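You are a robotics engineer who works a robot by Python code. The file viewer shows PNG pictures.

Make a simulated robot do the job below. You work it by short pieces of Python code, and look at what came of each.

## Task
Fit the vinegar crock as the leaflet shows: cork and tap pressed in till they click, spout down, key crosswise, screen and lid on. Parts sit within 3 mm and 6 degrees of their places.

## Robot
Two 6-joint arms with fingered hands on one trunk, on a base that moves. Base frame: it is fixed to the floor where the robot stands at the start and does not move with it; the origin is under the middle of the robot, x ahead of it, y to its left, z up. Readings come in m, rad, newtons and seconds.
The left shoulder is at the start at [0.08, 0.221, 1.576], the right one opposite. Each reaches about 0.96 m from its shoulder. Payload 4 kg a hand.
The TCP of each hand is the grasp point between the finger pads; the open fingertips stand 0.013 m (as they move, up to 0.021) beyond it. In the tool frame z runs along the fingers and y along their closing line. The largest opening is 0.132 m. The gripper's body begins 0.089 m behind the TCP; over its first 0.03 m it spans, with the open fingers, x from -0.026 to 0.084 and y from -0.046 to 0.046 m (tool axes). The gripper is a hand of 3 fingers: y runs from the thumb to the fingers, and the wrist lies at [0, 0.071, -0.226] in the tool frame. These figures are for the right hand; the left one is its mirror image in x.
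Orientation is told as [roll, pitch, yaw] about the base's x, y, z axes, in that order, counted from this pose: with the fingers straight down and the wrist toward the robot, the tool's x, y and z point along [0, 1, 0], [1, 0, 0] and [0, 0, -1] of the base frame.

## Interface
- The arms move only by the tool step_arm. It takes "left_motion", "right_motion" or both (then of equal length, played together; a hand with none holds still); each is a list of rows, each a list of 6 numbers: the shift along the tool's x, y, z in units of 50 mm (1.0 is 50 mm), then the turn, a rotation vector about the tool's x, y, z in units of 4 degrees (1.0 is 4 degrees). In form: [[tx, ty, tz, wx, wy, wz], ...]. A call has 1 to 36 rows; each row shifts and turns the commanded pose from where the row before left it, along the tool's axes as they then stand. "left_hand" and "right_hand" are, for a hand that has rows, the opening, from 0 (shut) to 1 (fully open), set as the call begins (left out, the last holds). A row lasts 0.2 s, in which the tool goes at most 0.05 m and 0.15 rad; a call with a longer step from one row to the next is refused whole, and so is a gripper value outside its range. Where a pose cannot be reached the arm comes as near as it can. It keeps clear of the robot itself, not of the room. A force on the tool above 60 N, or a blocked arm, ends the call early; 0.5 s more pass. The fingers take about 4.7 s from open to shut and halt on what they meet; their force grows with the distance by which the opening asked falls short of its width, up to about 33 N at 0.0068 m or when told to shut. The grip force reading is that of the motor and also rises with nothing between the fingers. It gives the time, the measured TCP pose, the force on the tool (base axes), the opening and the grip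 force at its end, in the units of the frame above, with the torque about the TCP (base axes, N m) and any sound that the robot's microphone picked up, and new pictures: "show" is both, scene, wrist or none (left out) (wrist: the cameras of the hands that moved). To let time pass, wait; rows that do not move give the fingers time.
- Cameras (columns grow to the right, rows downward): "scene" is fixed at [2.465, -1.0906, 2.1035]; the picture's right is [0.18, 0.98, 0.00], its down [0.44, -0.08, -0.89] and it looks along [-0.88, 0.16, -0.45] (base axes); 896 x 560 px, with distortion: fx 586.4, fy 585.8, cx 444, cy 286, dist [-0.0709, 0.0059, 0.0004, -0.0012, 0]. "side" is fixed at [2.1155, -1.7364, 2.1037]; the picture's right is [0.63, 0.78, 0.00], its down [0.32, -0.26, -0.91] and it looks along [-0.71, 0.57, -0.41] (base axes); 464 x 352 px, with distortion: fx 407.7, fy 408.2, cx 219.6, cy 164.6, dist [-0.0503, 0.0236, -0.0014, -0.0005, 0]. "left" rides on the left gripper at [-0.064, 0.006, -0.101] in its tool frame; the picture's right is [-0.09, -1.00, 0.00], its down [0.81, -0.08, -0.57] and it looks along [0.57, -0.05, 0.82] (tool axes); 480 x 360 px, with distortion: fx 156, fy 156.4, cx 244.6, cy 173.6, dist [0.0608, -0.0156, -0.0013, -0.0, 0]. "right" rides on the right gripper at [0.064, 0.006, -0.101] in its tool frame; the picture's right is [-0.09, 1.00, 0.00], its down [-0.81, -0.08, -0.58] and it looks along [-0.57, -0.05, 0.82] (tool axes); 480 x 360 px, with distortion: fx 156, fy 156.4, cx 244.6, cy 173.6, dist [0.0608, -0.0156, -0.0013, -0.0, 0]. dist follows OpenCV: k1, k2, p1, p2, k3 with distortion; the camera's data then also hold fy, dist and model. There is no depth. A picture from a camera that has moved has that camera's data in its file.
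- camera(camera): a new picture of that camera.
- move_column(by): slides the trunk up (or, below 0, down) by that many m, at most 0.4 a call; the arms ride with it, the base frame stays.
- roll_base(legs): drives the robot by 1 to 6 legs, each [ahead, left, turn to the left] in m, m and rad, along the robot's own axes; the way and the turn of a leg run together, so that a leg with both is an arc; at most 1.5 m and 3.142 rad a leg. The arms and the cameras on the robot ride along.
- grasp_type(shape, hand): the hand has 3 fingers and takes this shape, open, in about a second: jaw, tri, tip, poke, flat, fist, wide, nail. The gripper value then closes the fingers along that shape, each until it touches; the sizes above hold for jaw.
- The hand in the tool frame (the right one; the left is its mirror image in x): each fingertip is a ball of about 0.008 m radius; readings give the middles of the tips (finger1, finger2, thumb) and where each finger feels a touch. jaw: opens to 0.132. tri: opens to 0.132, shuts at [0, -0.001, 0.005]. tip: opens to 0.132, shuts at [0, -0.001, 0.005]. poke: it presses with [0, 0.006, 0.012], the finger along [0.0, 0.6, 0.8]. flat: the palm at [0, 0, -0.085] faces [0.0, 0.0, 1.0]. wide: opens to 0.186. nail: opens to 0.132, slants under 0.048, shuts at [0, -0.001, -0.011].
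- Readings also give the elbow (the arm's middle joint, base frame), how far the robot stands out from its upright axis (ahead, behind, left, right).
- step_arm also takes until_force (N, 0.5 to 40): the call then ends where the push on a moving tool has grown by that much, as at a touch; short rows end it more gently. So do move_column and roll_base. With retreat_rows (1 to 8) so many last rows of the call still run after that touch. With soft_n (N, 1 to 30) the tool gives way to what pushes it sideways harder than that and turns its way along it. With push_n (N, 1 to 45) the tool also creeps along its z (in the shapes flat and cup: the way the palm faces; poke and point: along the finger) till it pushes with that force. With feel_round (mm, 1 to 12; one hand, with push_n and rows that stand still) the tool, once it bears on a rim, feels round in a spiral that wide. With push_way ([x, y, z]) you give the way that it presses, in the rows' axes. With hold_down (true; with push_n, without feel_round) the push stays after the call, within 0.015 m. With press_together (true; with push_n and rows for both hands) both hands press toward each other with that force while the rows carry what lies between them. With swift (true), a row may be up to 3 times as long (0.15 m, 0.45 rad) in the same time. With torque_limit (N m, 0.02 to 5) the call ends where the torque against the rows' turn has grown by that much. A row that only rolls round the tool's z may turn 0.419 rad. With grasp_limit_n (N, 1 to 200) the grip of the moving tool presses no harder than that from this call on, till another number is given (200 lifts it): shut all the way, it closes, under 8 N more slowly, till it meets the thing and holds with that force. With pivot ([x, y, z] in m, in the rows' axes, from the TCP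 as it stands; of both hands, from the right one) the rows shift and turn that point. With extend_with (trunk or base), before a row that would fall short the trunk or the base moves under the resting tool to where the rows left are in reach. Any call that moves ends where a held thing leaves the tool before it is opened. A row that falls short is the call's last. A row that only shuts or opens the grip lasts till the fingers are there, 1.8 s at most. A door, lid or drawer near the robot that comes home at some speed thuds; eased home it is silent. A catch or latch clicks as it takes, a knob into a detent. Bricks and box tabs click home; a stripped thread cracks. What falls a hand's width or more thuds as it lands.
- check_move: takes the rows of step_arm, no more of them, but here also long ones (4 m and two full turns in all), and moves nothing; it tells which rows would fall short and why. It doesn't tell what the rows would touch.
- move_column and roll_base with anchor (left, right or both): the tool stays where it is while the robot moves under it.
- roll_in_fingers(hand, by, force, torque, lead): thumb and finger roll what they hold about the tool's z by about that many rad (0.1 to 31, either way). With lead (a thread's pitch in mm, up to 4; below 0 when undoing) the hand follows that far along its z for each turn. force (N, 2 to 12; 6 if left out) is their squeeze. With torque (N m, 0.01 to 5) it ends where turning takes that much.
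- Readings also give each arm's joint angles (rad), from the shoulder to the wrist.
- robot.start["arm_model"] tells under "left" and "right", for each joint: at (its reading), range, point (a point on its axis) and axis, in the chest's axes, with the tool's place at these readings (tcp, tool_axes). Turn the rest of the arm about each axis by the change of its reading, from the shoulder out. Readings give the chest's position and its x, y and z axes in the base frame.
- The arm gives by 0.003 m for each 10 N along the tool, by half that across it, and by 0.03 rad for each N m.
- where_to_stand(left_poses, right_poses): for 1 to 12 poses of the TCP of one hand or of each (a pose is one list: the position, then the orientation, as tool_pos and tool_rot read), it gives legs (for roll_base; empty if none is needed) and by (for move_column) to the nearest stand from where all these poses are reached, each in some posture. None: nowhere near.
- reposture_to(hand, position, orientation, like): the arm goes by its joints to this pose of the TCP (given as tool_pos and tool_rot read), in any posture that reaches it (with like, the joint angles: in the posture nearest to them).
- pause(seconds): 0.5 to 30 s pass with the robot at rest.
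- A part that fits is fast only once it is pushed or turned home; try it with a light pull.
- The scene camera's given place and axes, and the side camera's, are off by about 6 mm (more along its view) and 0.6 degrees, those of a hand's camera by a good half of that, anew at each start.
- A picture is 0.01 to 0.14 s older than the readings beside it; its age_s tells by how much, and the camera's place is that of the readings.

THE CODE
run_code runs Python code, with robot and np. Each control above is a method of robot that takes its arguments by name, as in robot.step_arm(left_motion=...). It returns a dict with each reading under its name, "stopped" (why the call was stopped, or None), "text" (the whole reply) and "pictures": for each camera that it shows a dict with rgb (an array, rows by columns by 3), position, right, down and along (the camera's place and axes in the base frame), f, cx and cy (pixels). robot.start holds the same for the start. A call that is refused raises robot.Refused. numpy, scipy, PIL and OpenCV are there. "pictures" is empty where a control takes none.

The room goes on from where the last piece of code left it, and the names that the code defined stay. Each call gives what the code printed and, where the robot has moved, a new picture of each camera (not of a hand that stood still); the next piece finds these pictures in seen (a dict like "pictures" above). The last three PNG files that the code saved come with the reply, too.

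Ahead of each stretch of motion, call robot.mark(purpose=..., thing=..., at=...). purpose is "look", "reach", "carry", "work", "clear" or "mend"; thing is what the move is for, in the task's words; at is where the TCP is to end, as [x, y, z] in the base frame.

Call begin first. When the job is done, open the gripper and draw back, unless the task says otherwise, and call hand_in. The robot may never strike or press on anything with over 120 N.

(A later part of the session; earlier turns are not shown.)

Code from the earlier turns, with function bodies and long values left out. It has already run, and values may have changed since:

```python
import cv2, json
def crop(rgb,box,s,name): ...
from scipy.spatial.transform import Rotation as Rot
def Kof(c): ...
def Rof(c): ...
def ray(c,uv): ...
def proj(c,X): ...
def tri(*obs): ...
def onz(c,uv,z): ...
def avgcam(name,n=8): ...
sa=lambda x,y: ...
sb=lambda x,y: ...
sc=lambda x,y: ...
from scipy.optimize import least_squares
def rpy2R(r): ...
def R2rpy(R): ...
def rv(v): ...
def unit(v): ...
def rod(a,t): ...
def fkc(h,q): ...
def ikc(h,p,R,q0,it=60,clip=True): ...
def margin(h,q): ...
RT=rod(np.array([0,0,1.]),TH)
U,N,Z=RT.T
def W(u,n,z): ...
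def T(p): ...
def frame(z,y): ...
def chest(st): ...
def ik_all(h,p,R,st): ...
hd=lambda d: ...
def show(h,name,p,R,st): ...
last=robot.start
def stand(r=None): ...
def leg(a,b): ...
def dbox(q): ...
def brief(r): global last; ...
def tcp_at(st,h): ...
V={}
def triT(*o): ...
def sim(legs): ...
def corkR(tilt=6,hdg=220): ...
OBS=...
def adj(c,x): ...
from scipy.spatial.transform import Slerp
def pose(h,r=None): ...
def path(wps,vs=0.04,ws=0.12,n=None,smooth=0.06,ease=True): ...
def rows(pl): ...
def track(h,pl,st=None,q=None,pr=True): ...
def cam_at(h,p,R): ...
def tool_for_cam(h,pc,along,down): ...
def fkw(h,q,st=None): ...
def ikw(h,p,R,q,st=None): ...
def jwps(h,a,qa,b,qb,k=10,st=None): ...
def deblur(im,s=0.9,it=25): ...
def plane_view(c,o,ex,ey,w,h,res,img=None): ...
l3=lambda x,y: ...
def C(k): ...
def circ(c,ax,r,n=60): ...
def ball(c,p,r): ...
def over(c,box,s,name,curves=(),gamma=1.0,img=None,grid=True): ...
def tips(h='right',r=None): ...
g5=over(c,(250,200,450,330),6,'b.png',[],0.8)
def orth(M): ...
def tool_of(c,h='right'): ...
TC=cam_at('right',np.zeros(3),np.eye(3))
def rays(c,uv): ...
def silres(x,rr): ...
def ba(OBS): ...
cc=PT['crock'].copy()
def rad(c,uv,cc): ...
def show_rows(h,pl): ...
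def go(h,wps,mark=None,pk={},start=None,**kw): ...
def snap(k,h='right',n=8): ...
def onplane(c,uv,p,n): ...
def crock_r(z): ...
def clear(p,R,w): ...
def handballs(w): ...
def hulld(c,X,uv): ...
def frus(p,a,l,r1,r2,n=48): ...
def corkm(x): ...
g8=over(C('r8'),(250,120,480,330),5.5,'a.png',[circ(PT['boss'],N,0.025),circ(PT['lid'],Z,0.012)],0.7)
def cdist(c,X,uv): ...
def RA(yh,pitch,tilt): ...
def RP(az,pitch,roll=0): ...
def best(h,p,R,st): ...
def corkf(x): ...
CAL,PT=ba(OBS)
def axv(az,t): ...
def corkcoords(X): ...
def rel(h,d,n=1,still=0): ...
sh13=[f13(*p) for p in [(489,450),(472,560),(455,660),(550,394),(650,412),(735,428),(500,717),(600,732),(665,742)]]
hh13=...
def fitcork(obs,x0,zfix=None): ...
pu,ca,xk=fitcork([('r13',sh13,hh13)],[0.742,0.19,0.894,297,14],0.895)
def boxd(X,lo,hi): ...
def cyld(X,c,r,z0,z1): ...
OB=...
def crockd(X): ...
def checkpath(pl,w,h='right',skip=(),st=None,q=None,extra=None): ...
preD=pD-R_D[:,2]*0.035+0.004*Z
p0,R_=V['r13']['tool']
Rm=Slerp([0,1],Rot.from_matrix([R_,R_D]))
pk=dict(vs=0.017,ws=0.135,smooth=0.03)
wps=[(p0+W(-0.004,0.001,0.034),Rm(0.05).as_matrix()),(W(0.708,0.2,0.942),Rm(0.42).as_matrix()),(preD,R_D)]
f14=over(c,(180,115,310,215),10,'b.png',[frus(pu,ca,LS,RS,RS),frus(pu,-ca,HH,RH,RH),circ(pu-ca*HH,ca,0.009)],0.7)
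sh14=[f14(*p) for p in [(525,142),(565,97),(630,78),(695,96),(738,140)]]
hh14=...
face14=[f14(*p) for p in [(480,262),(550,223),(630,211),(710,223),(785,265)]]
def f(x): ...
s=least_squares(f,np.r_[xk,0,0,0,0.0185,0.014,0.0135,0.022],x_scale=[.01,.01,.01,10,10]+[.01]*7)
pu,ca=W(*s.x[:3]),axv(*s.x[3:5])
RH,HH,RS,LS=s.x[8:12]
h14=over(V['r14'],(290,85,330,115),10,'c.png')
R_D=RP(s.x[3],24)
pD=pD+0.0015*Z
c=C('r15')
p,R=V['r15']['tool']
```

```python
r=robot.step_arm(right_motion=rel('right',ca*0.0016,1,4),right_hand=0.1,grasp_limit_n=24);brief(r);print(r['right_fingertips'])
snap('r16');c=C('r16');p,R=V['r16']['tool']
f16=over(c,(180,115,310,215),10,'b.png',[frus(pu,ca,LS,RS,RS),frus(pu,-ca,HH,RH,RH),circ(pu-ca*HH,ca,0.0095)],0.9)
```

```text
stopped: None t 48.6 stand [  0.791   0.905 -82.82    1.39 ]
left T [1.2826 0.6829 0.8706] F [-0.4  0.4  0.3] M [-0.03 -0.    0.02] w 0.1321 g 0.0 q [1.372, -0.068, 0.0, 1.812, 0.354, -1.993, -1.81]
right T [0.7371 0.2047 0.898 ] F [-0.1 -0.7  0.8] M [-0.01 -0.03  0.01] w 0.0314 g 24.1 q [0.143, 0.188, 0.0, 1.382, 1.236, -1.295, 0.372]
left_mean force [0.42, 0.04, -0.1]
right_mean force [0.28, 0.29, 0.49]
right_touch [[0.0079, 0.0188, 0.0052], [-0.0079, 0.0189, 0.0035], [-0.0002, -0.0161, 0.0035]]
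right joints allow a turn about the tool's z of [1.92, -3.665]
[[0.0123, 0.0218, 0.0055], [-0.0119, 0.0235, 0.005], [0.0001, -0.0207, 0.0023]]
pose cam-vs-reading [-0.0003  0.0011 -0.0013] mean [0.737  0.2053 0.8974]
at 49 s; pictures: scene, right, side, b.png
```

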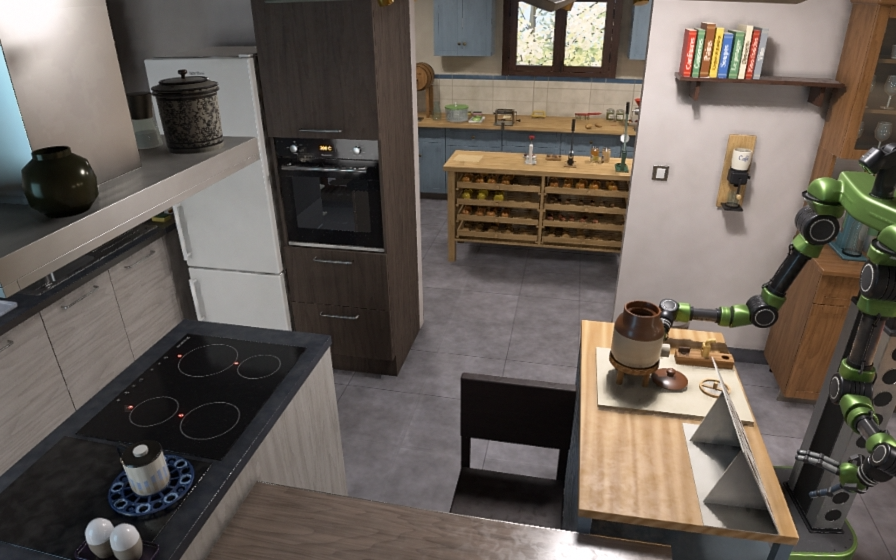

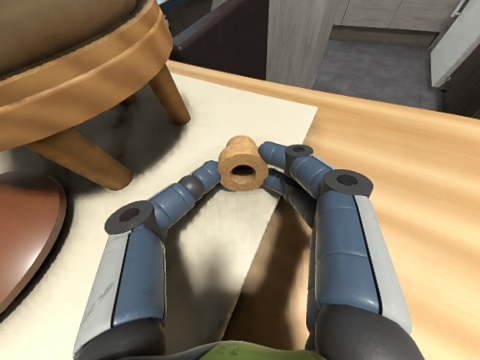

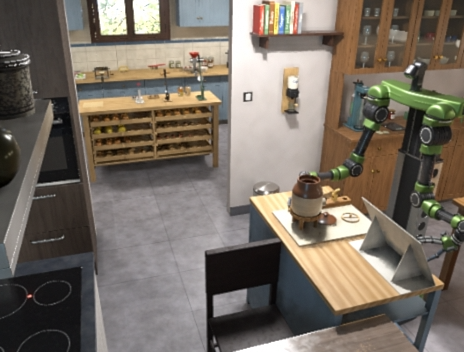

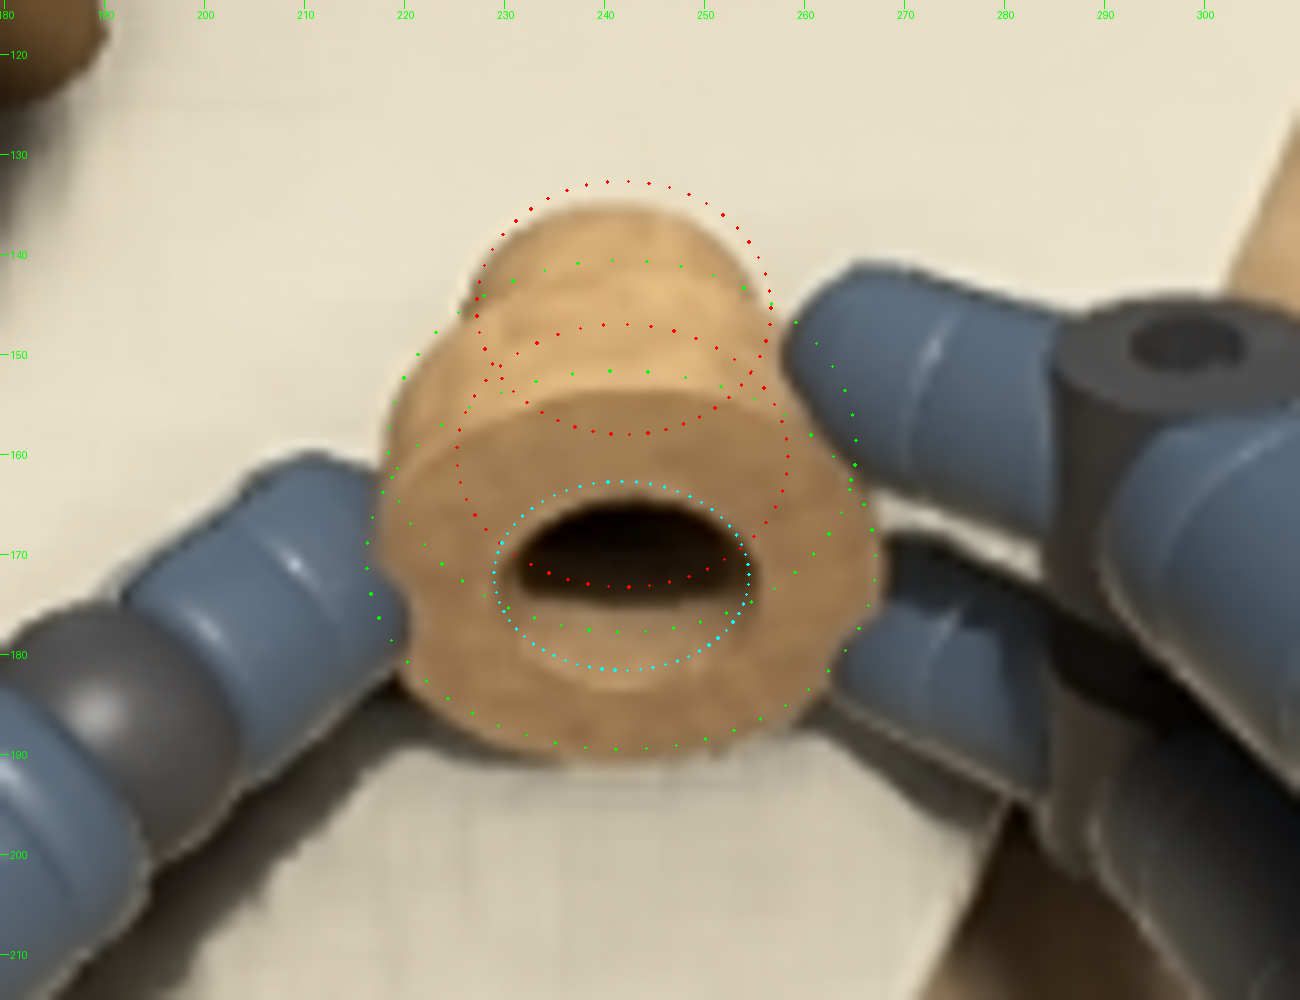

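```python
tc=adj(TC,CAL[2])
def fit_inhand(s_,h_,face,bore,x0):
    def f(x):
        pu=x[:3];a=unit([x[3],x[4],1])
        return np.r_[hulld(tc,np.vstack([frus(pu,a,LS-0.002,RS,RS),circ(pu+a*LS,a,RS-0.0015)]),s_) if len(s_) else [],hulld(tc,frus(pu,-a,HH,RH,RH),h_),hulld(tc,circ(pu-a*HH,a,RH),face),hulld(tc,circ(pu-a*HH,a,0.0094),bore)]
    s=least_squares(f,x0,x_scale=[.01,.01,.01,.2,.2]);print(s.cost,s.x,np.degrees(np.arctan(s.x[3:])));return s.x[:3],unit([s.x[3],s.x[4],1])
F=lambda f,L:[f(*p) for p in L]
pu_t,a_t=fit_inhand(F(f16,[(470,290),(505,240),(560,211),(615,203),(680,215),(730,252),(755,295)]),F(f16,[(440,335),(405,380),(385,440)]),F(f16,[(420,465),(480,418),(550,396),(630,388),(710,397),(770,420),(374,540),(880,530),(886,580),(415,695),(500,750),(620,768),(730,750),(800,705)]),F(f16,[(508,570),(545,522),(630,495),(715,522),(757,585),(620,690)]),[0,0.001,0.012,0.13,0])
def Rins(a_t,roll):
    R=RP(270,0,roll);return R@Rot.align_vectors([[0,0,1]],[a_t])[0].as_matrix()
BO=PT['boss'].copy()
p0,R_=V['r16']['tool']
for roll in (25,):
    R_I=Rins(a_t,roll)
    if R_I[2,1]<0: R_I=Rins(a_t,-roll);roll=-roll
    preI=BO+N*(0.035+LS)-R_I@pu_t;Rm=Slerp([0,1],Rot.from_matrix([R_,R_I]));print(roll,RT.T@R_I)
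    wps=[(p0+W(-0.005,0.01,0.05),R_),(W(0.75,0.30,1.02),Rm(0.25).as_matrix()),(W(0.83,0.385,1.03),Rm(0.65).as_matrix()),(preI,R_I)]
    pk=dict(vs=0.03,ws=0.1,smooth=0.06)
    checkpath(path([(p0,R_)]+wps,**pk),0.032,skip=('cork',),extra=[np.r_[pu_t+a_t*0.013,0.017]])
```

```text
0.8957589911432826 [ 0.001   0.0016  0.0101  0.1395 -0.0427] [ 7.9394 -2.4443]
-25 [[ 0.4159 -0.9043 -0.0966]
 [-0.138   0.0422 -0.9895]
 [ 0.8989  0.4249 -0.1072]]
0 [0.737 0.205 0.897] [ 0.14  0.2   0.    1.36  1.23 -1.29  0.37] e0.000 [(-0.003, 'mat'), (0.01, 'table'), (0.043, 'rack')]
1 [0.736 0.208 0.909] [ 0.14  0.19  0.    1.41  1.22 -1.3   0.41] e0.000 [(0.01, 'mat'), (0.023, 'table'), (0.04, 'crock')]
2 [0.734 0.215 0.935] [ 0.14  0.16  0.    1.52  1.2  -1.33  0.48] e0.000 [(0.035, 'mat'), (0.036, 'crock'), (0.048, 'table')]
3 [0.735 0.229 0.957] [ 0.13  0.12  0.    1.64  1.17 -1.33  0.55] e0.000 [(0.037, 'crock'), (0.055, 'key'), (0.057, 'mat')]
4 [0.739 0.249 0.976] [ 0.11  0.05  0.    1.77  1.12 -1.31  0.61] e0.000 [(0.037, 'crock'), (0.056, 'key'), (0.063, 'tap')]
5 [0.744 0.269 0.993] [ 0.08 -0.01  0.    1.89  1.07 -1.28  0.67] e0.000 [(0.04, 'crock'), (0.05, 'tap'), (0.064, 'key')]
6 [0.75  0.29  1.009] [ 0.04 -0.07  0.    2.    1.   -1.24  0.73] e0.000 [(0.045, 'crock'), (0.045, 'tap'), (0.074, 'boss')]
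7 [0.761 0.31  1.019] [-0.04 -0.13  0.    2.09  0.92 -1.16  0.78] e0.000 [(0.043, 'tap'), (0.046, 'crock'), (0.065, 'boss')]
8 [0.779 0.33  1.023] [-0.15 -0.19  0.    2.15  0.79 -1.05  0.85] e0.000 [(0.038, 'tap'), (0.047, 'crock'), (0.055, 'boss')]
9 [0.797 0.35  1.026] [-0.28 -0.24  0.    2.19  0.62 -0.93  0.96] e0.000 [(0.041, 'tap'), (0.046, 'boss'), (0.05, 'crock')]
10 [0.817 0.369 1.027] [-0.42 -0.26  0.    2.2   0.4  -0.82  1.12] e0.000 [(0.037, 'boss'), (0.045, 'tap'), (0.057, 'crock')]
11 [0.836 0.381 1.025] [-0.56 -0.26  0.    2.18  0.13 -0.74  1.33] e0.000 [(0.033, 'boss'), (0.046, 'tap'), (0.062, 'crock')]
12 [0.857 0.384 1.017] [-0.68 -0.22  0.    2.1  -0.16 -0.7   1.56] e0.000 [(0.029, 'boss'), (0.052, 'tap'), (0.06, 'crock')]
13 [0.878 0.384 1.008] [-0.78 -0.17  0.    2.   -0.44 -0.7   1.78] e0.000 [(0.029, 'boss'), (0.057, 'crock'), (0.067, 'lid')]
14 [0.888 0.384 1.003] [-0.82 -0.14  0.    1.94 -0.55 -0.7   1.87] e0.000 [(0.029, 'boss'), (0.056, 'crock'), (0.063, 'lid')]
at 49 s; pictures: none, as the robot has not moved
```

```python
ROLL=-20
R_I=Rins(a_t,ROLL);preI=BO+N*(0.035+LS)-R_I@pu_t;Rm=Slerp([0,1],Rot.from_matrix([R_,R_I]))
wps=[(p0+W(-0.005,0.01,0.05),R_),(W(0.75,0.30,1.02),Rm(0.25).as_matrix()),(W(0.83,0.385,1.03),Rm(0.65).as_matrix()),(preI,R_I)]
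r=go('right',wps,('carry','cork'),pk,start=(p0,R_))
snap('r17');c=C('r17');p,R=V['r17']['tool'];print(T(preI))
f17=over(c,(180,85,310,205),9,'b.png',[frus(p+R@pu_t,R@a_t,LS,RS,RS),frus(p+R@pu_t,-R@a_t,HH,RH,RH),circ(BO,N,0.0145),circ(BO,N,0.023)],0.9)
over(c,(0,0,480,360),2.6,'a.png',[circ(cc,Z,0.06),circ(cc-0.09*Z,Z,0.084)],0.9,grid=False)
```

```text
stopped: None t 51.7 stand [  0.791   0.905 -82.82    1.39 ]
left T [1.283  0.683  0.8703] F [-0.2 -0.6  0.1] M [-0.02  0.01 -0.02] w 0.1321 g 0.0 q [1.37, -0.068, 0.0, 1.812, 0.354, -1.991, -1.808]
right T [0.8881 0.382  1.0042] F [ 0.5  0.2 -0.4] M [-0.04  0.02  0.02] w 0.0307 g 24.3 q [-0.808, -0.157, 0.0, 1.955, -0.552, -0.63, 1.941]
right_touch [[0.0083, 0.0175, 0.005], [-0.0086, 0.0194, 0.0034], [0.0001, -0.0164, 0.003]]
right joints allow a turn about the tool's z of [0.349, -5.411]
pose cam-vs-reading [-0.002  -0.0003  0.0005] mean [0.8871 0.3819 1.0044]
[0.8881 0.3837 1.0036]
at 52 s; pictures: scene, right, side, b.png, a.png
```

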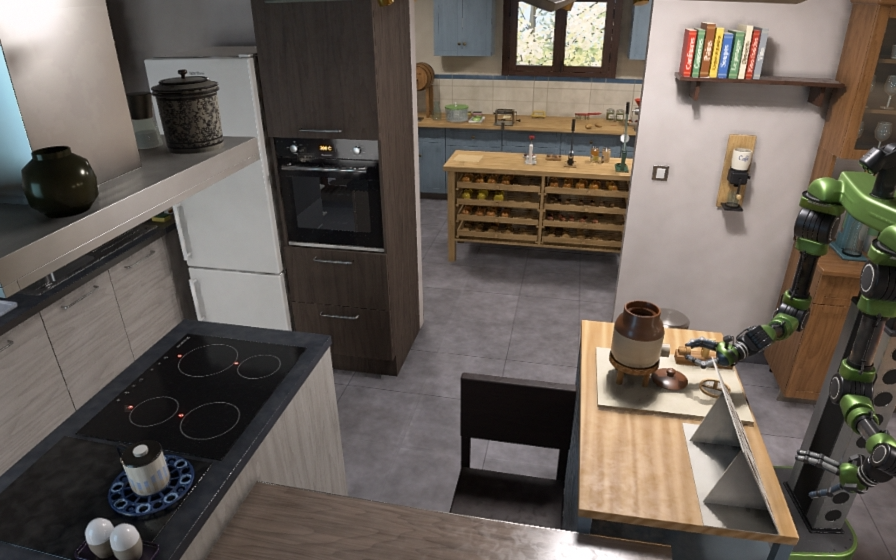

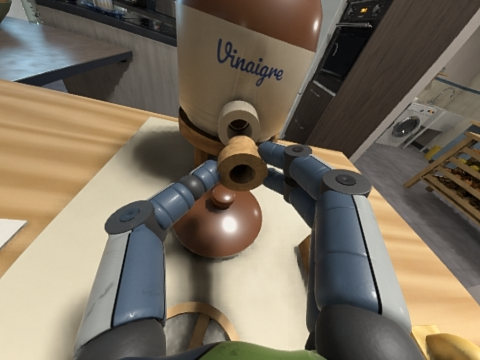

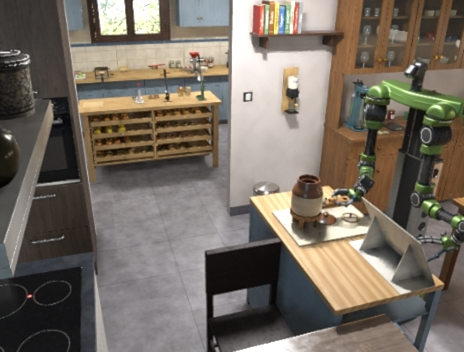

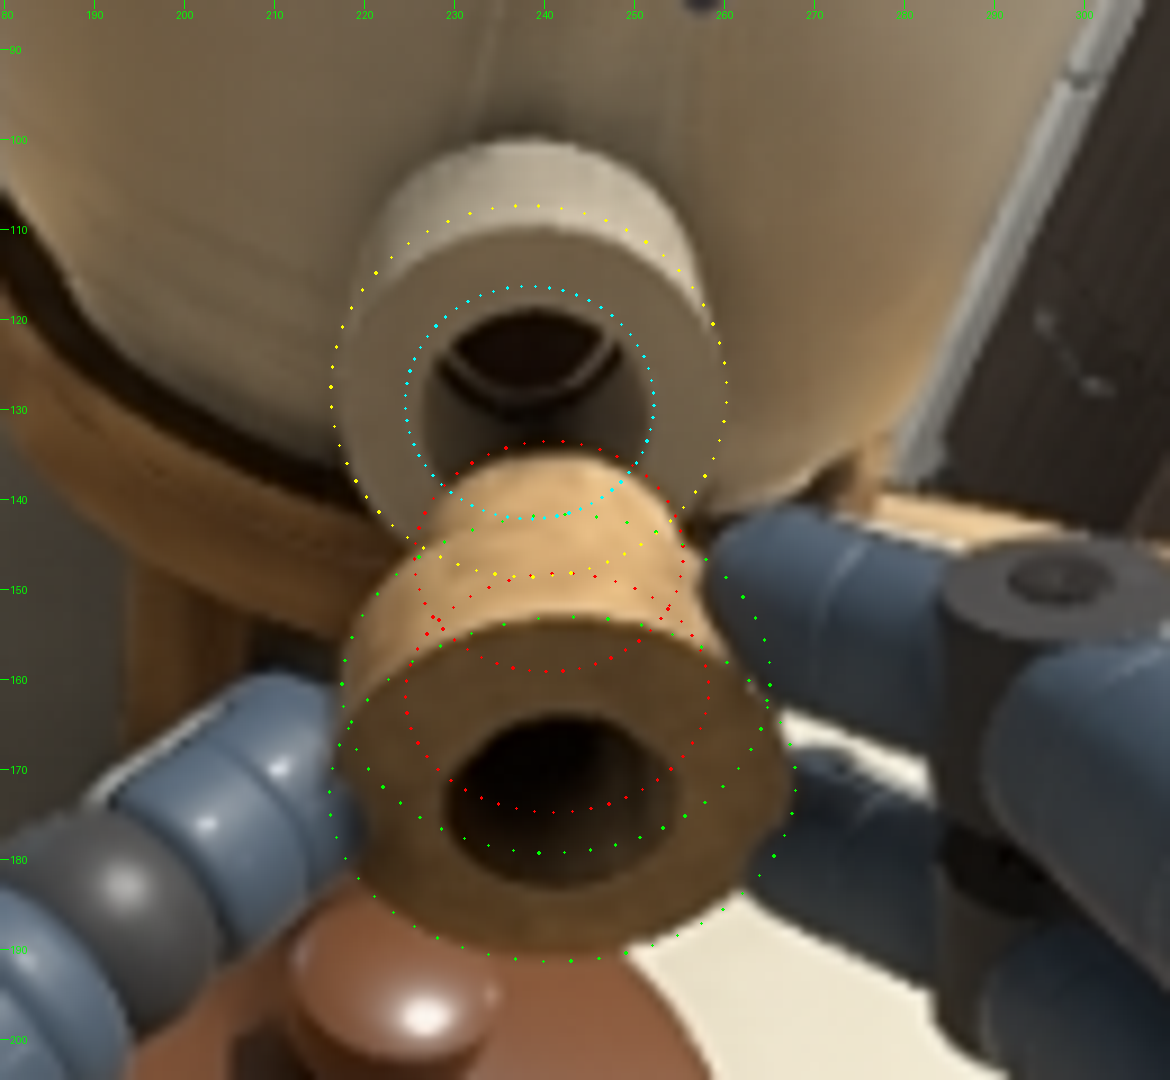

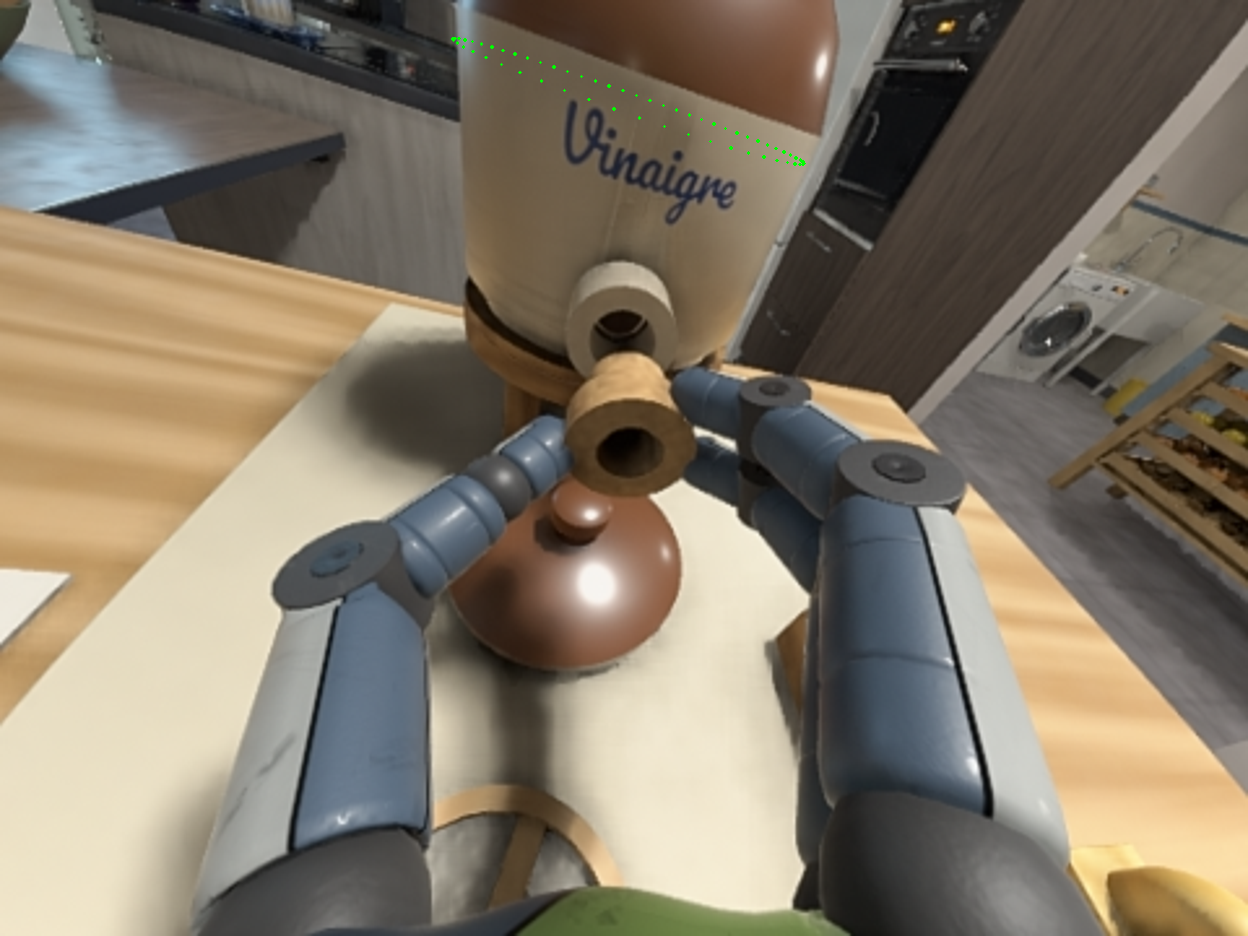

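```python
a17=lambda x,y:((x+.5)/2.6-.5,(y+.5)/2.6-.5)
OBS['matc2'].append(('r17',a17(389,305)));OBS['A'].append(('r17',a17(889,396)));OBS['lid'].append(('r17',f17(395,975)));OBS['boss'].append(('r17',f17(535,412)))
CAL,PT=ba(OBS);print({n:T(PT[n]) for n in ('matc1','matc2','matc3','boss','crock','lid','screen')});tc=adj(TC,CAL[2])
bo17=F(f17,[(367,303),(400,268),(460,236),(535,224),(610,236),(665,270),(705,320),(722,390),(712,460),(690,505),(340,380),(348,450),(380,510)])
bi17=F(f17,[(535,305),(480,318),(440,355),(423,410),(432,470),(590,318),(632,360),(649,415),(642,460)])
bb17=F(f17,[(385,205),(440,156),(520,137),(600,150),(660,195),(692,255)])
bo8=F(g8,[(250,830),(280,880),(300,950),(302,1010),(290,1060),(265,1087),(235,1090)]);bo5=F(g5,[(247,520),(254,580),(250,640),(235,685)])
def f(x):
    b=W(*x[:3]);a=hd(x[5]);ro,ri=x[3:5]
    return np.r_[hulld(C('r17'),circ(b,a,ro),bo17),hulld(C('r17'),circ(b,a,ri),bi17),hulld(C('r17'),frus(b,-a,x[6],ro,ro),bb17),0.4*hulld(C('r8'),frus(b,-a,0.03,ro,ro),bo8),0.4*hulld(C('r5'),frus(b,-a,0.03,ro,ro),bo5)]
s=least_squares(f,np.r_[T(BO),0.022,0.014,90,0.027],x_scale=[.01]*5+[10,.01]);print(s.cost,s.x,np.round(s.fun,1));BO=W(*s.x[:3]);xb=s.x
pu_t,a_t=fit_inhand(F(f17,[(425,520),(460,478),(505,457),(550,451),(605,460),(650,492),(678,535)]),F(f17,[(395,565),(362,608),(343,665)]),F(f17,[(375,685),(430,645),(490,625),(565,617),(640,625),(695,647),(335,755),(785,745),(791,790),(375,895),(450,942),(555,957),(660,940),(715,908)]),F(f17,[(445,795),(480,740),(565,713),(645,740),(682,805),(645,865),(555,890),(475,860)]),np.r_[pu_t,0.14,-0.04])
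p,R=V['r17']['tool'];print('tip',T(p+R@(pu_t+a_t*LS)),'axis',T(R@a_t))
print('crock',[rad(C('r17'),a17(*q),cc) for q in [(463,150),(466,230),(800,180),(765,265)]])
```

```text
cost 30.349671087537647
[[ 0.0024 -0.0013  0.0033 -0.0004 -0.0054  0.0048]
 [-0.0001  0.0017 -0.008   0.0042 -0.0018 -0.0052]
 [ 0.0041 -0.0032  0.0036  0.0015  0.0003 -0.001 ]
 [-0.0001  0.0026 -0.0016 -0.0039  0.0008 -0.0019]] [0.0083 0.0075 0.0081]
{'matc1': array([0.7046, 0.0833, 0.8746]), 'matc2': array([1.0661, 0.0865, 0.8742]), 'matc3': array([1.0617, 0.5832, 0.8748]), 'boss': array([0.8856, 0.317 , 1.0038]), 'crock': array([0.8872, 0.2035, 1.1577]), 'lid': array([0.8875, 0.3348, 0.923 ]), 'screen': array([0.905 , 0.4859, 0.9031])}
0.8563331017203628 [ 0.885   0.3144  1.0017  0.0228  0.0137 89.8009  0.0276] [ 0.4  0.2 -0.1 -0.2  0.1  0.1  0.1 -0.3 -0.3 -0.1  0.1 -0.1 -0.1  0.1
  0.  -0.3 -0.5  0.3  0.2 -0.2  0.   0.4  0.2  0.1 -0.3  0.1  0.1 -0.
  0.2 -0.   0.1  0.1  0.  -0.2 -0.2  0.3 -0.  -0.   0.2]
1.1840306064132844 [ 0.0009  0.0013  0.0108  0.14   -0.0384] [ 7.9674 -2.201 ]
tip [0.8852 0.3493 1.0045] axis [-0.0027 -1.      0.0019]
crock [(np.float64(-0.0813), np.float64(1.033)), (np.float64(-0.0812), np.float64(0.998)), (np.float64(0.0855), np.float64(1.063)), (np.float64(0.087), np.float64(1.025))]
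at 52 s; pictures: none, as the robot has not moved
```

```python
S17=avgcam('scene')
tg=BO+N*(0.006+LS)-R@pu_t
r=go('right',[(tg,R)],('carry','cork'),dict(vs=0.015),start=(p,R))
snap('r18');c=C('r18');p,R=V['r18']['tool'];print(T(tg),'tip',T(p+R@(pu_t+a_t*LS)))
f18=over(c,(195,100,295,200),11,'b.png',[circ(BO,N,0.0137),frus(BO,-N,0.0276,0.0228,0.0228)],0.9)
```

```text
stopped: None t 53.1 stand [  0.791   0.905 -82.82    1.39 ]
left T [1.283  0.6831 0.8704] F [ 0.1  0.  -0.4] M [-0.02  0.    0.01] w 0.1321 g 0.0 q [1.37, -0.068, 0.0, 1.812, 0.354, -1.991, -1.808]
right T [0.8873 0.3534 1.0023] F [-0.4 -0.2  0.8] M [-0.05 -0.02  0.01] w 0.0307 g 23.8 q [-0.742, -0.11, 0.0, 1.904, -0.456, -0.595, 1.843]
right_touch [[0.0089, 0.018, 0.0048], [-0.008, 0.0192, 0.004], [0.0004, -0.0155, 0.0024]]
right joints allow a turn about the tool's z of [0.349, -5.411]
pose cam-vs-reading [ 0.0011 -0.0007  0.0009] mean [0.8879 0.3531 1.0028]
[0.8868 0.353  1.0017] tip [0.886  0.3205 1.0028]
at 53 s; pictures: scene, right, side, b.png
```

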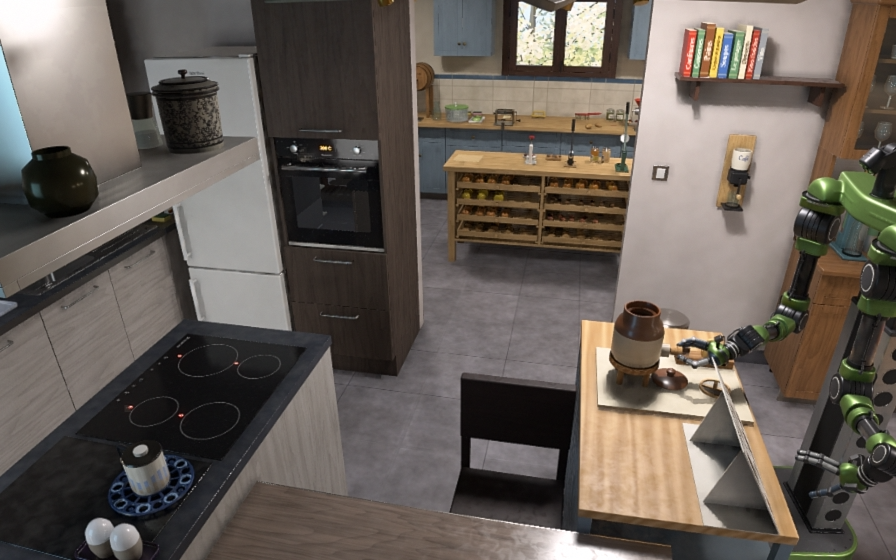

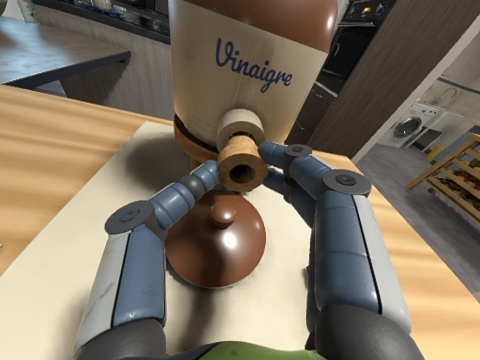

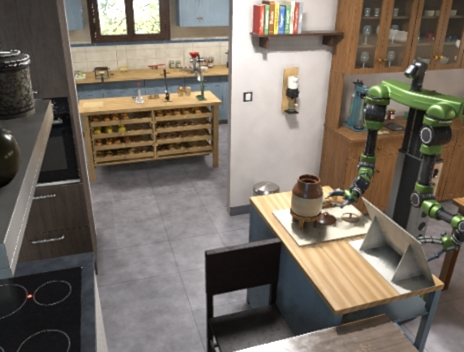

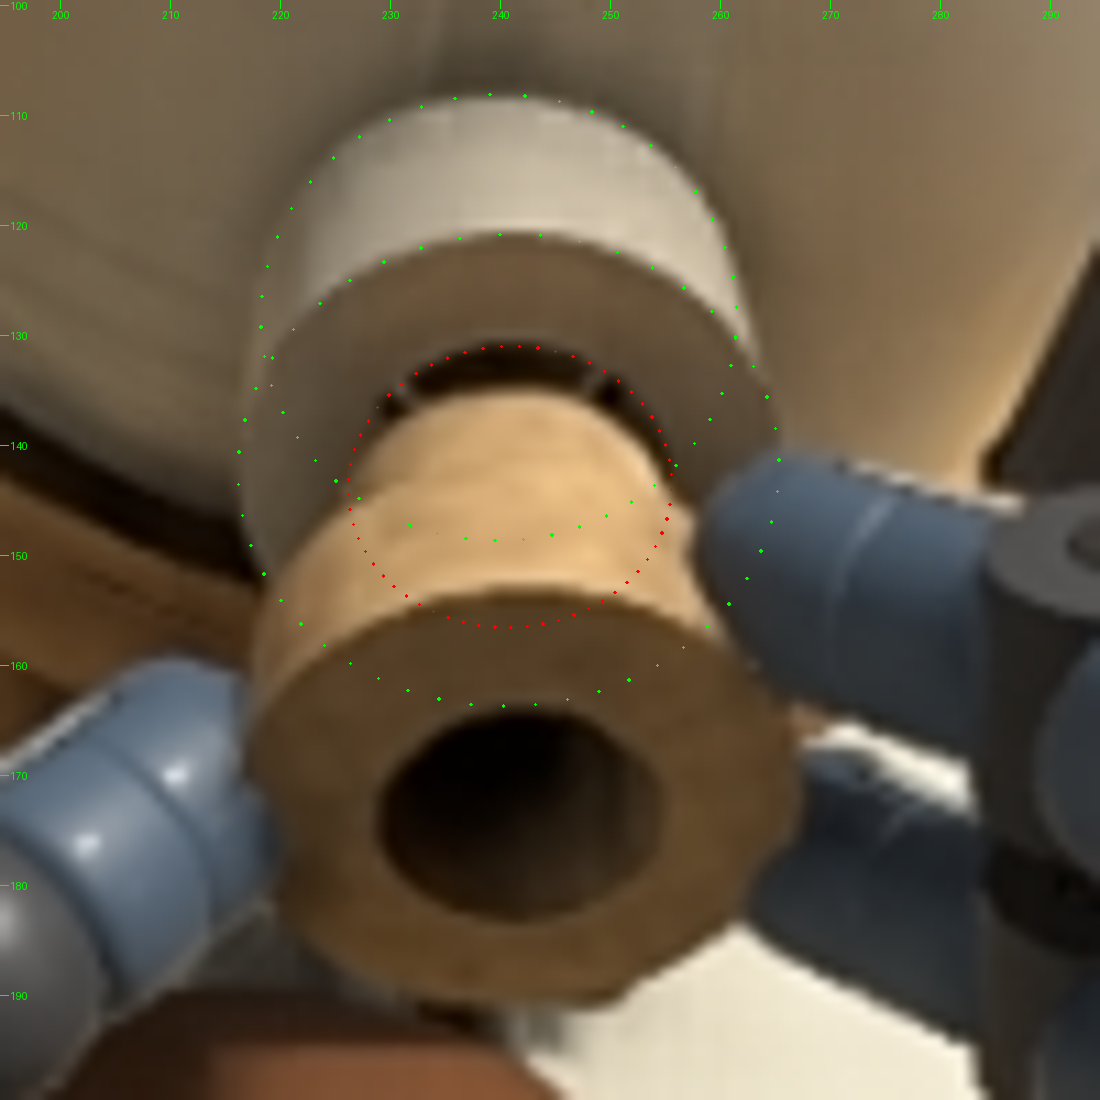

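```python
robot.mark(purpose='work',thing='cork',at=(BO-R@pu_t).tolist())
r=robot.step_arm(right_motion=rel('right',W(-0.0008,-0.004,-0.0009),1)+rel('right',-0.022*N,8),until_force=6);brief(r)
snap('r19');c=C('r19');p,R=V['r19']['tool'];print('underside',T(p+R@pu_t))
f19=over(c,(195,100,295,200),11,'b.png',[circ(p+R@(pu_t-a_t*HH),R@a_t,RH),frus(BO,-N,0.0276,0.0228,0.0228)],0.9)
```

```text
stopped: None t 55.5 stand [  0.791   0.905 -82.82    1.39 ]
left T [1.2829 0.6829 0.8704] F [ 0.2  0.8 -0.3] M [0.01 0.   0.04] w 0.1321 g 0.0 q [1.37, -0.068, 0.0, 1.812, 0.354, -1.991, -1.808]
right T [0.8867 0.3291 1.0013] F [-0.7 -0.5  0.1] M [ 0.02 -0.   -0.02] w 0.0312 g 24.0 q [-0.688, -0.068, 0.0, 1.862, -0.372, -0.574, 1.756]
right_touch [[0.0088, 0.0168, 0.0055], [-0.0078, 0.0177, 0.0038], [0.0006, -0.0174, 0.0032]]
right joints allow a turn about the tool's z of [0.349, -5.411]
pose cam-vs-reading [-0.      0.0003  0.0011] mean [0.8867 0.3292 1.0019]
underside [0.8849 0.3185 1.0019]
at 56 s; pictures: scene, right, side, b.png
```

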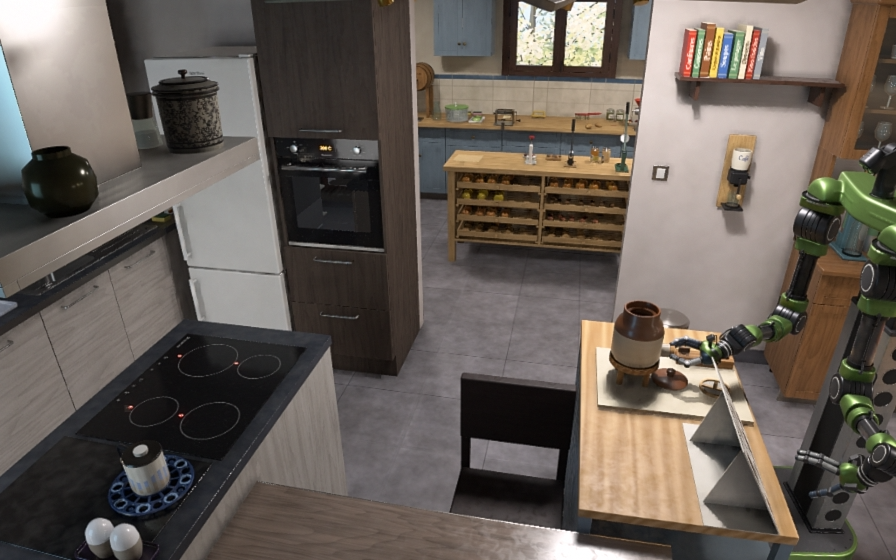

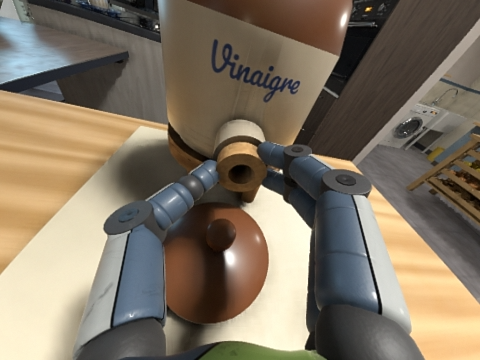

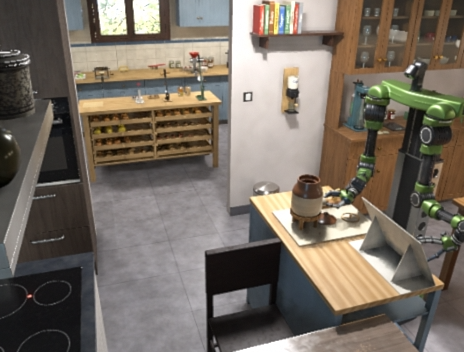

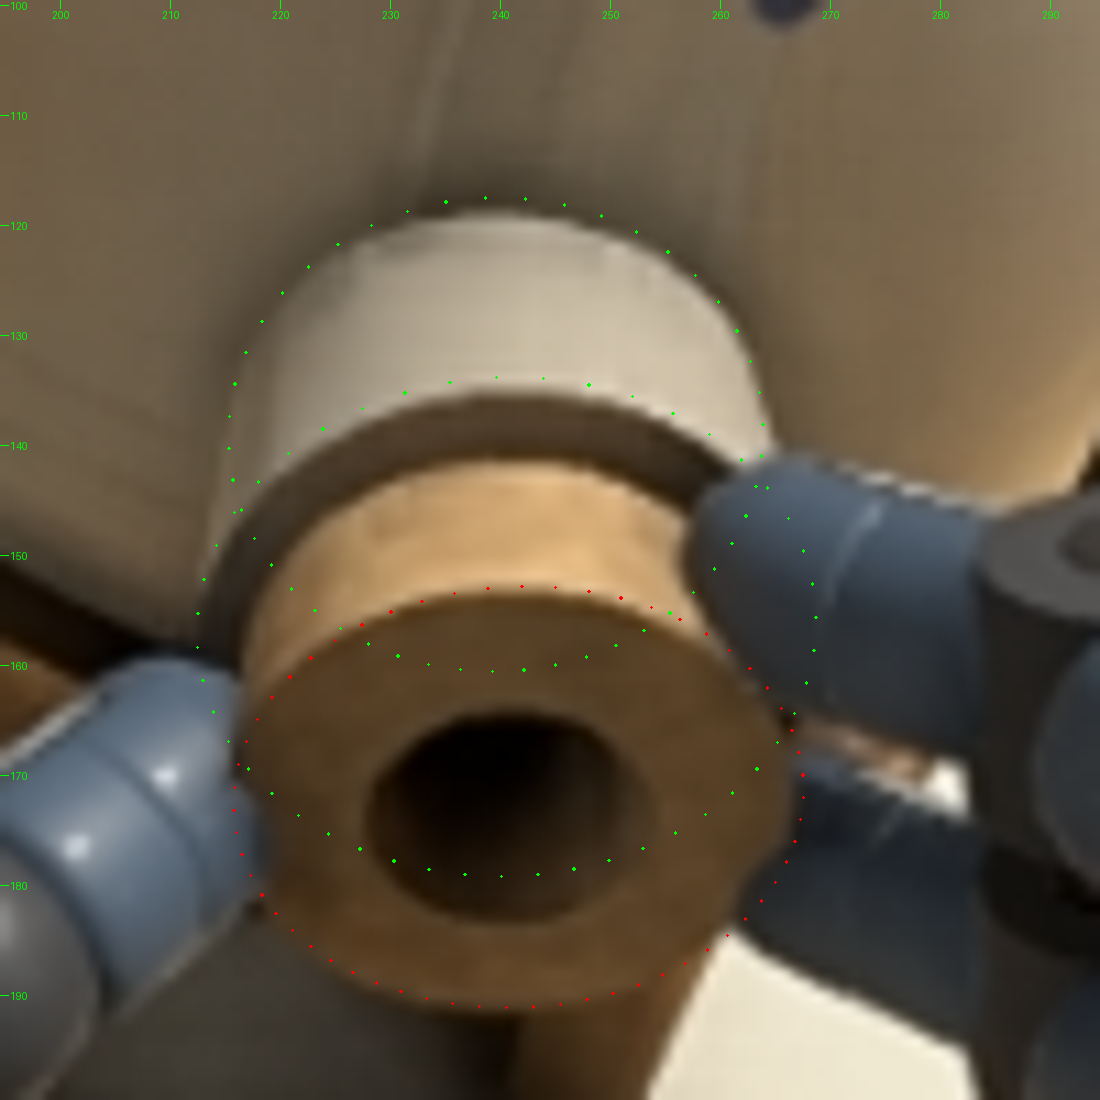

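```python
def crockshift():
    s_=avgcam('scene',4);g=lambda a:np.asarray(a['rgb'],'float32').mean(2)[296:390,604:650]
    return np.round(cv2.findTransformECC(g(S17),g(s_),np.eye(2,3,dtype='float32'),cv2.MOTION_TRANSLATION)[1][:,2],2)
r=robot.step_arm(right_motion=rel('right',-0.010*N,8),until_force=12);brief(r)
snap('r20');c=C('r20');p,R=V['r20']['tool'];print('underside',T(p+R@pu_t),'crock shift px',crockshift())
f20=over(c,(195,100,295,200),11,'b.png',[circ(p+R@(pu_t-a_t*HH),R@a_t,RH),frus(BO,-N,0.0276,0.0228,0.0228)],0.9)
```

```text
stopped: stopped in row 8 (right hand): the force on the tool changed by as much as was asked; the commanded pose now lies on the row's line, as far along as the tool got t 57.6 stand [  0.791   0.905 -82.82    1.39 ]
left T [1.283  0.6832 0.8705] F [ 0.2 -1.8 -1. ] M [ 0.02 -0.   -0.01] w 0.1321 g 0.1 q [1.37, -0.068, 0.0, 1.812, 0.354, -1.991, -1.808]
right T [0.8859 0.3255 1.0021] F [-0.8  3.5 -0.5] M [-0.08  0.03 -0.05] w 0.0324 g 23.8 q [-0.686, -0.061, 0.0, 1.852, -0.386, -0.569, 1.768]
right_touch [[0.0092, 0.0186, 0.007], [-0.0085, 0.0183, 0.0041], [0.0002, -0.0165, 0.0037]]
right joints allow a turn about the tool's z of [0.349, -5.411]
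stopped in row 8 (right hand) the force on the tool changed by as much as was asked; the commanded pose now lies on the row's line, as far along as the tool got
pose cam-vs-reading [0.0016 0.0001 0.0005] mean [0.8867 0.3256 1.0024]
underside [0.8848 0.3148 1.0024] crock shift px [-0.1  -0.03]
at 58 s; pictures: scene, side, b.png
```

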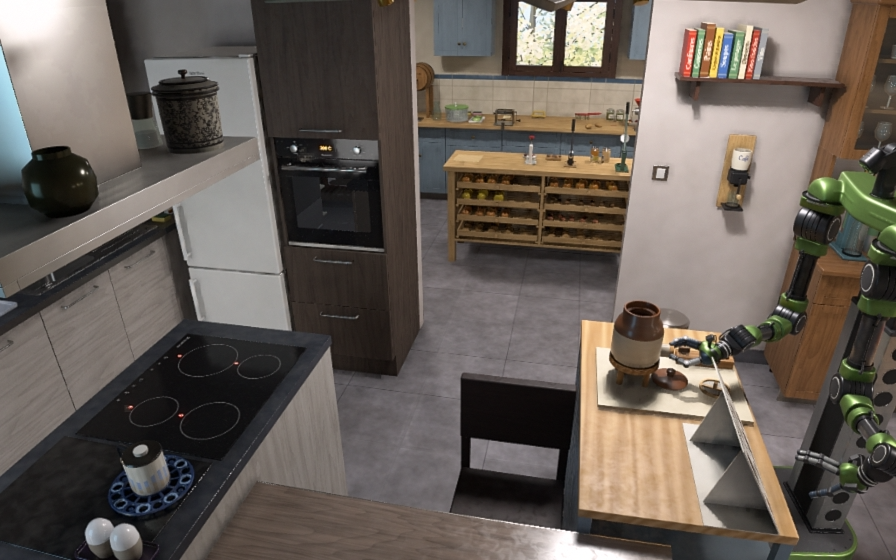

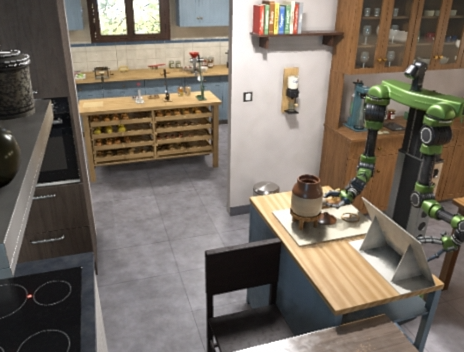

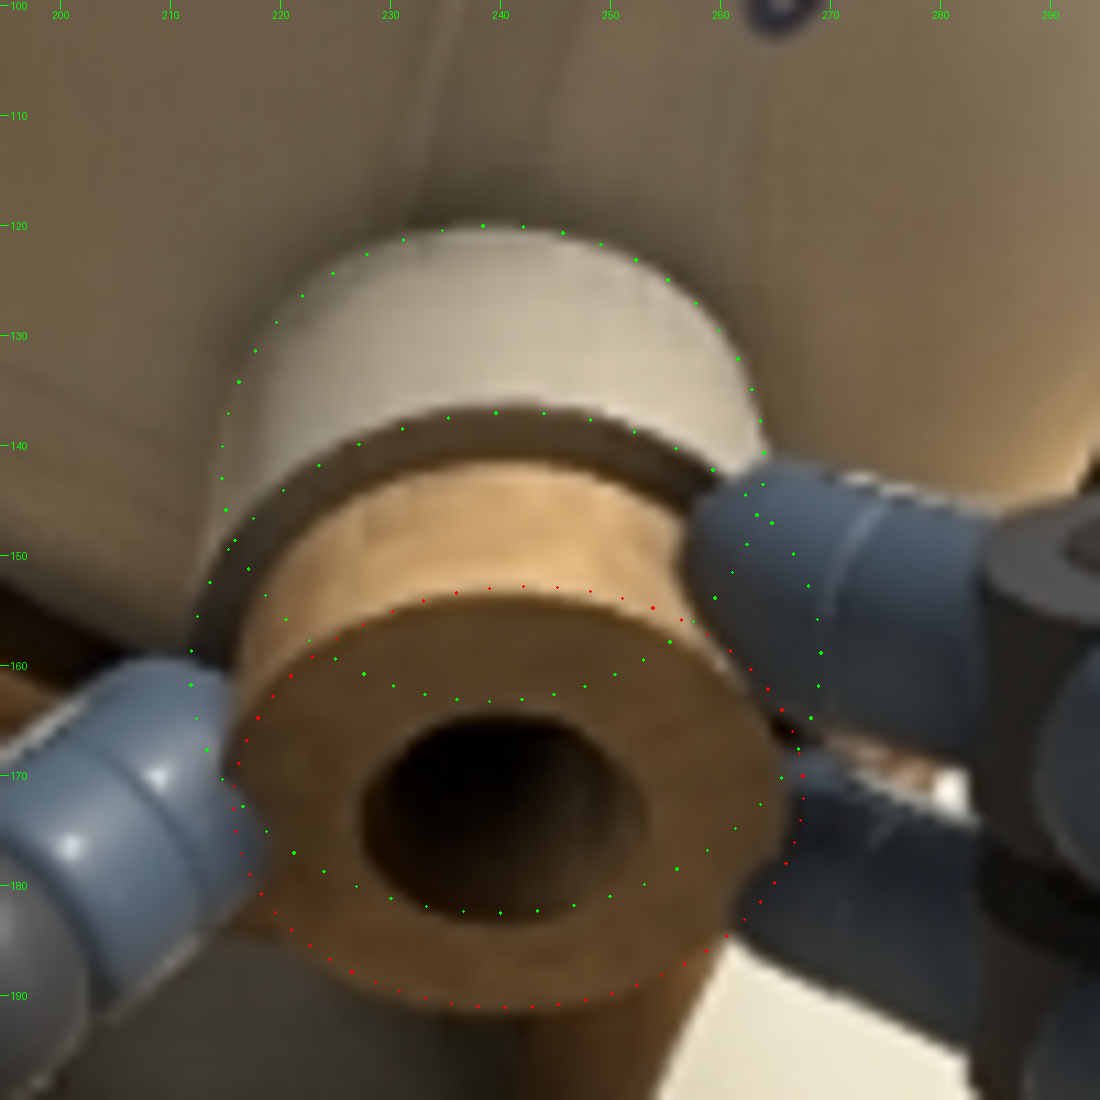

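```python
r=robot.step_arm(right_motion=rel('right',-0.011*N,6,2),until_force=24,grasp_limit_n=32);brief(r);print([l for l in r['text'].split('\n') if 'sound' in l or 'click' in l or 'heard' in l])
snap('r21');c=C('r21');p,R=V['r21']['tool'];print('underside',T(p+R@pu_t),'crock shift px',crockshift())
f21=over(c,(195,100,295,200),11,'b.png',[circ(p+R@(pu_t-a_t*HH),R@a_t,RH),frus(BO,-N,0.0276,0.0228,0.0228)],0.9)
```

```text
stopped: None t 59.5 stand [  0.791   0.905 -82.705   1.389]
left T [1.2823 0.6878 0.8714] F [ 0.2  0.8 -0.5] M [-0.02  0.01  0.01] w 0.1321 g 0.1 q [1.37, -0.068, 0.0, 1.812, 0.354, -1.991, -1.808]
right T [0.8868 0.3254 1.0022] F [-1.5 22.9 -1.3] M [-0.3  -0.04 -0.28] w 0.033 g 32.0 q [-0.681, -0.052, 0.0, 1.836, -0.386, -0.56, 1.77]
left_mean force [-0.49, 0.1, 0.14]
right_mean force [7.54, 21.98, -1.27]
right_touch [[0.0105, 0.0188, 0.009], [-0.0078, 0.0191, 0.0041], [0.0001, -0.0166, 0.0026]]
right joints allow a turn about the tool's z of [0.349, -5.411]
[]
pose cam-vs-reading [-0.0001 -0.0004  0.0006] mean [0.8867 0.3253 1.0025]
underside [0.8848 0.3145 1.0026] crock shift px [-0.1  -0.03]
at 59 s; pictures: scene, side, b.png
```

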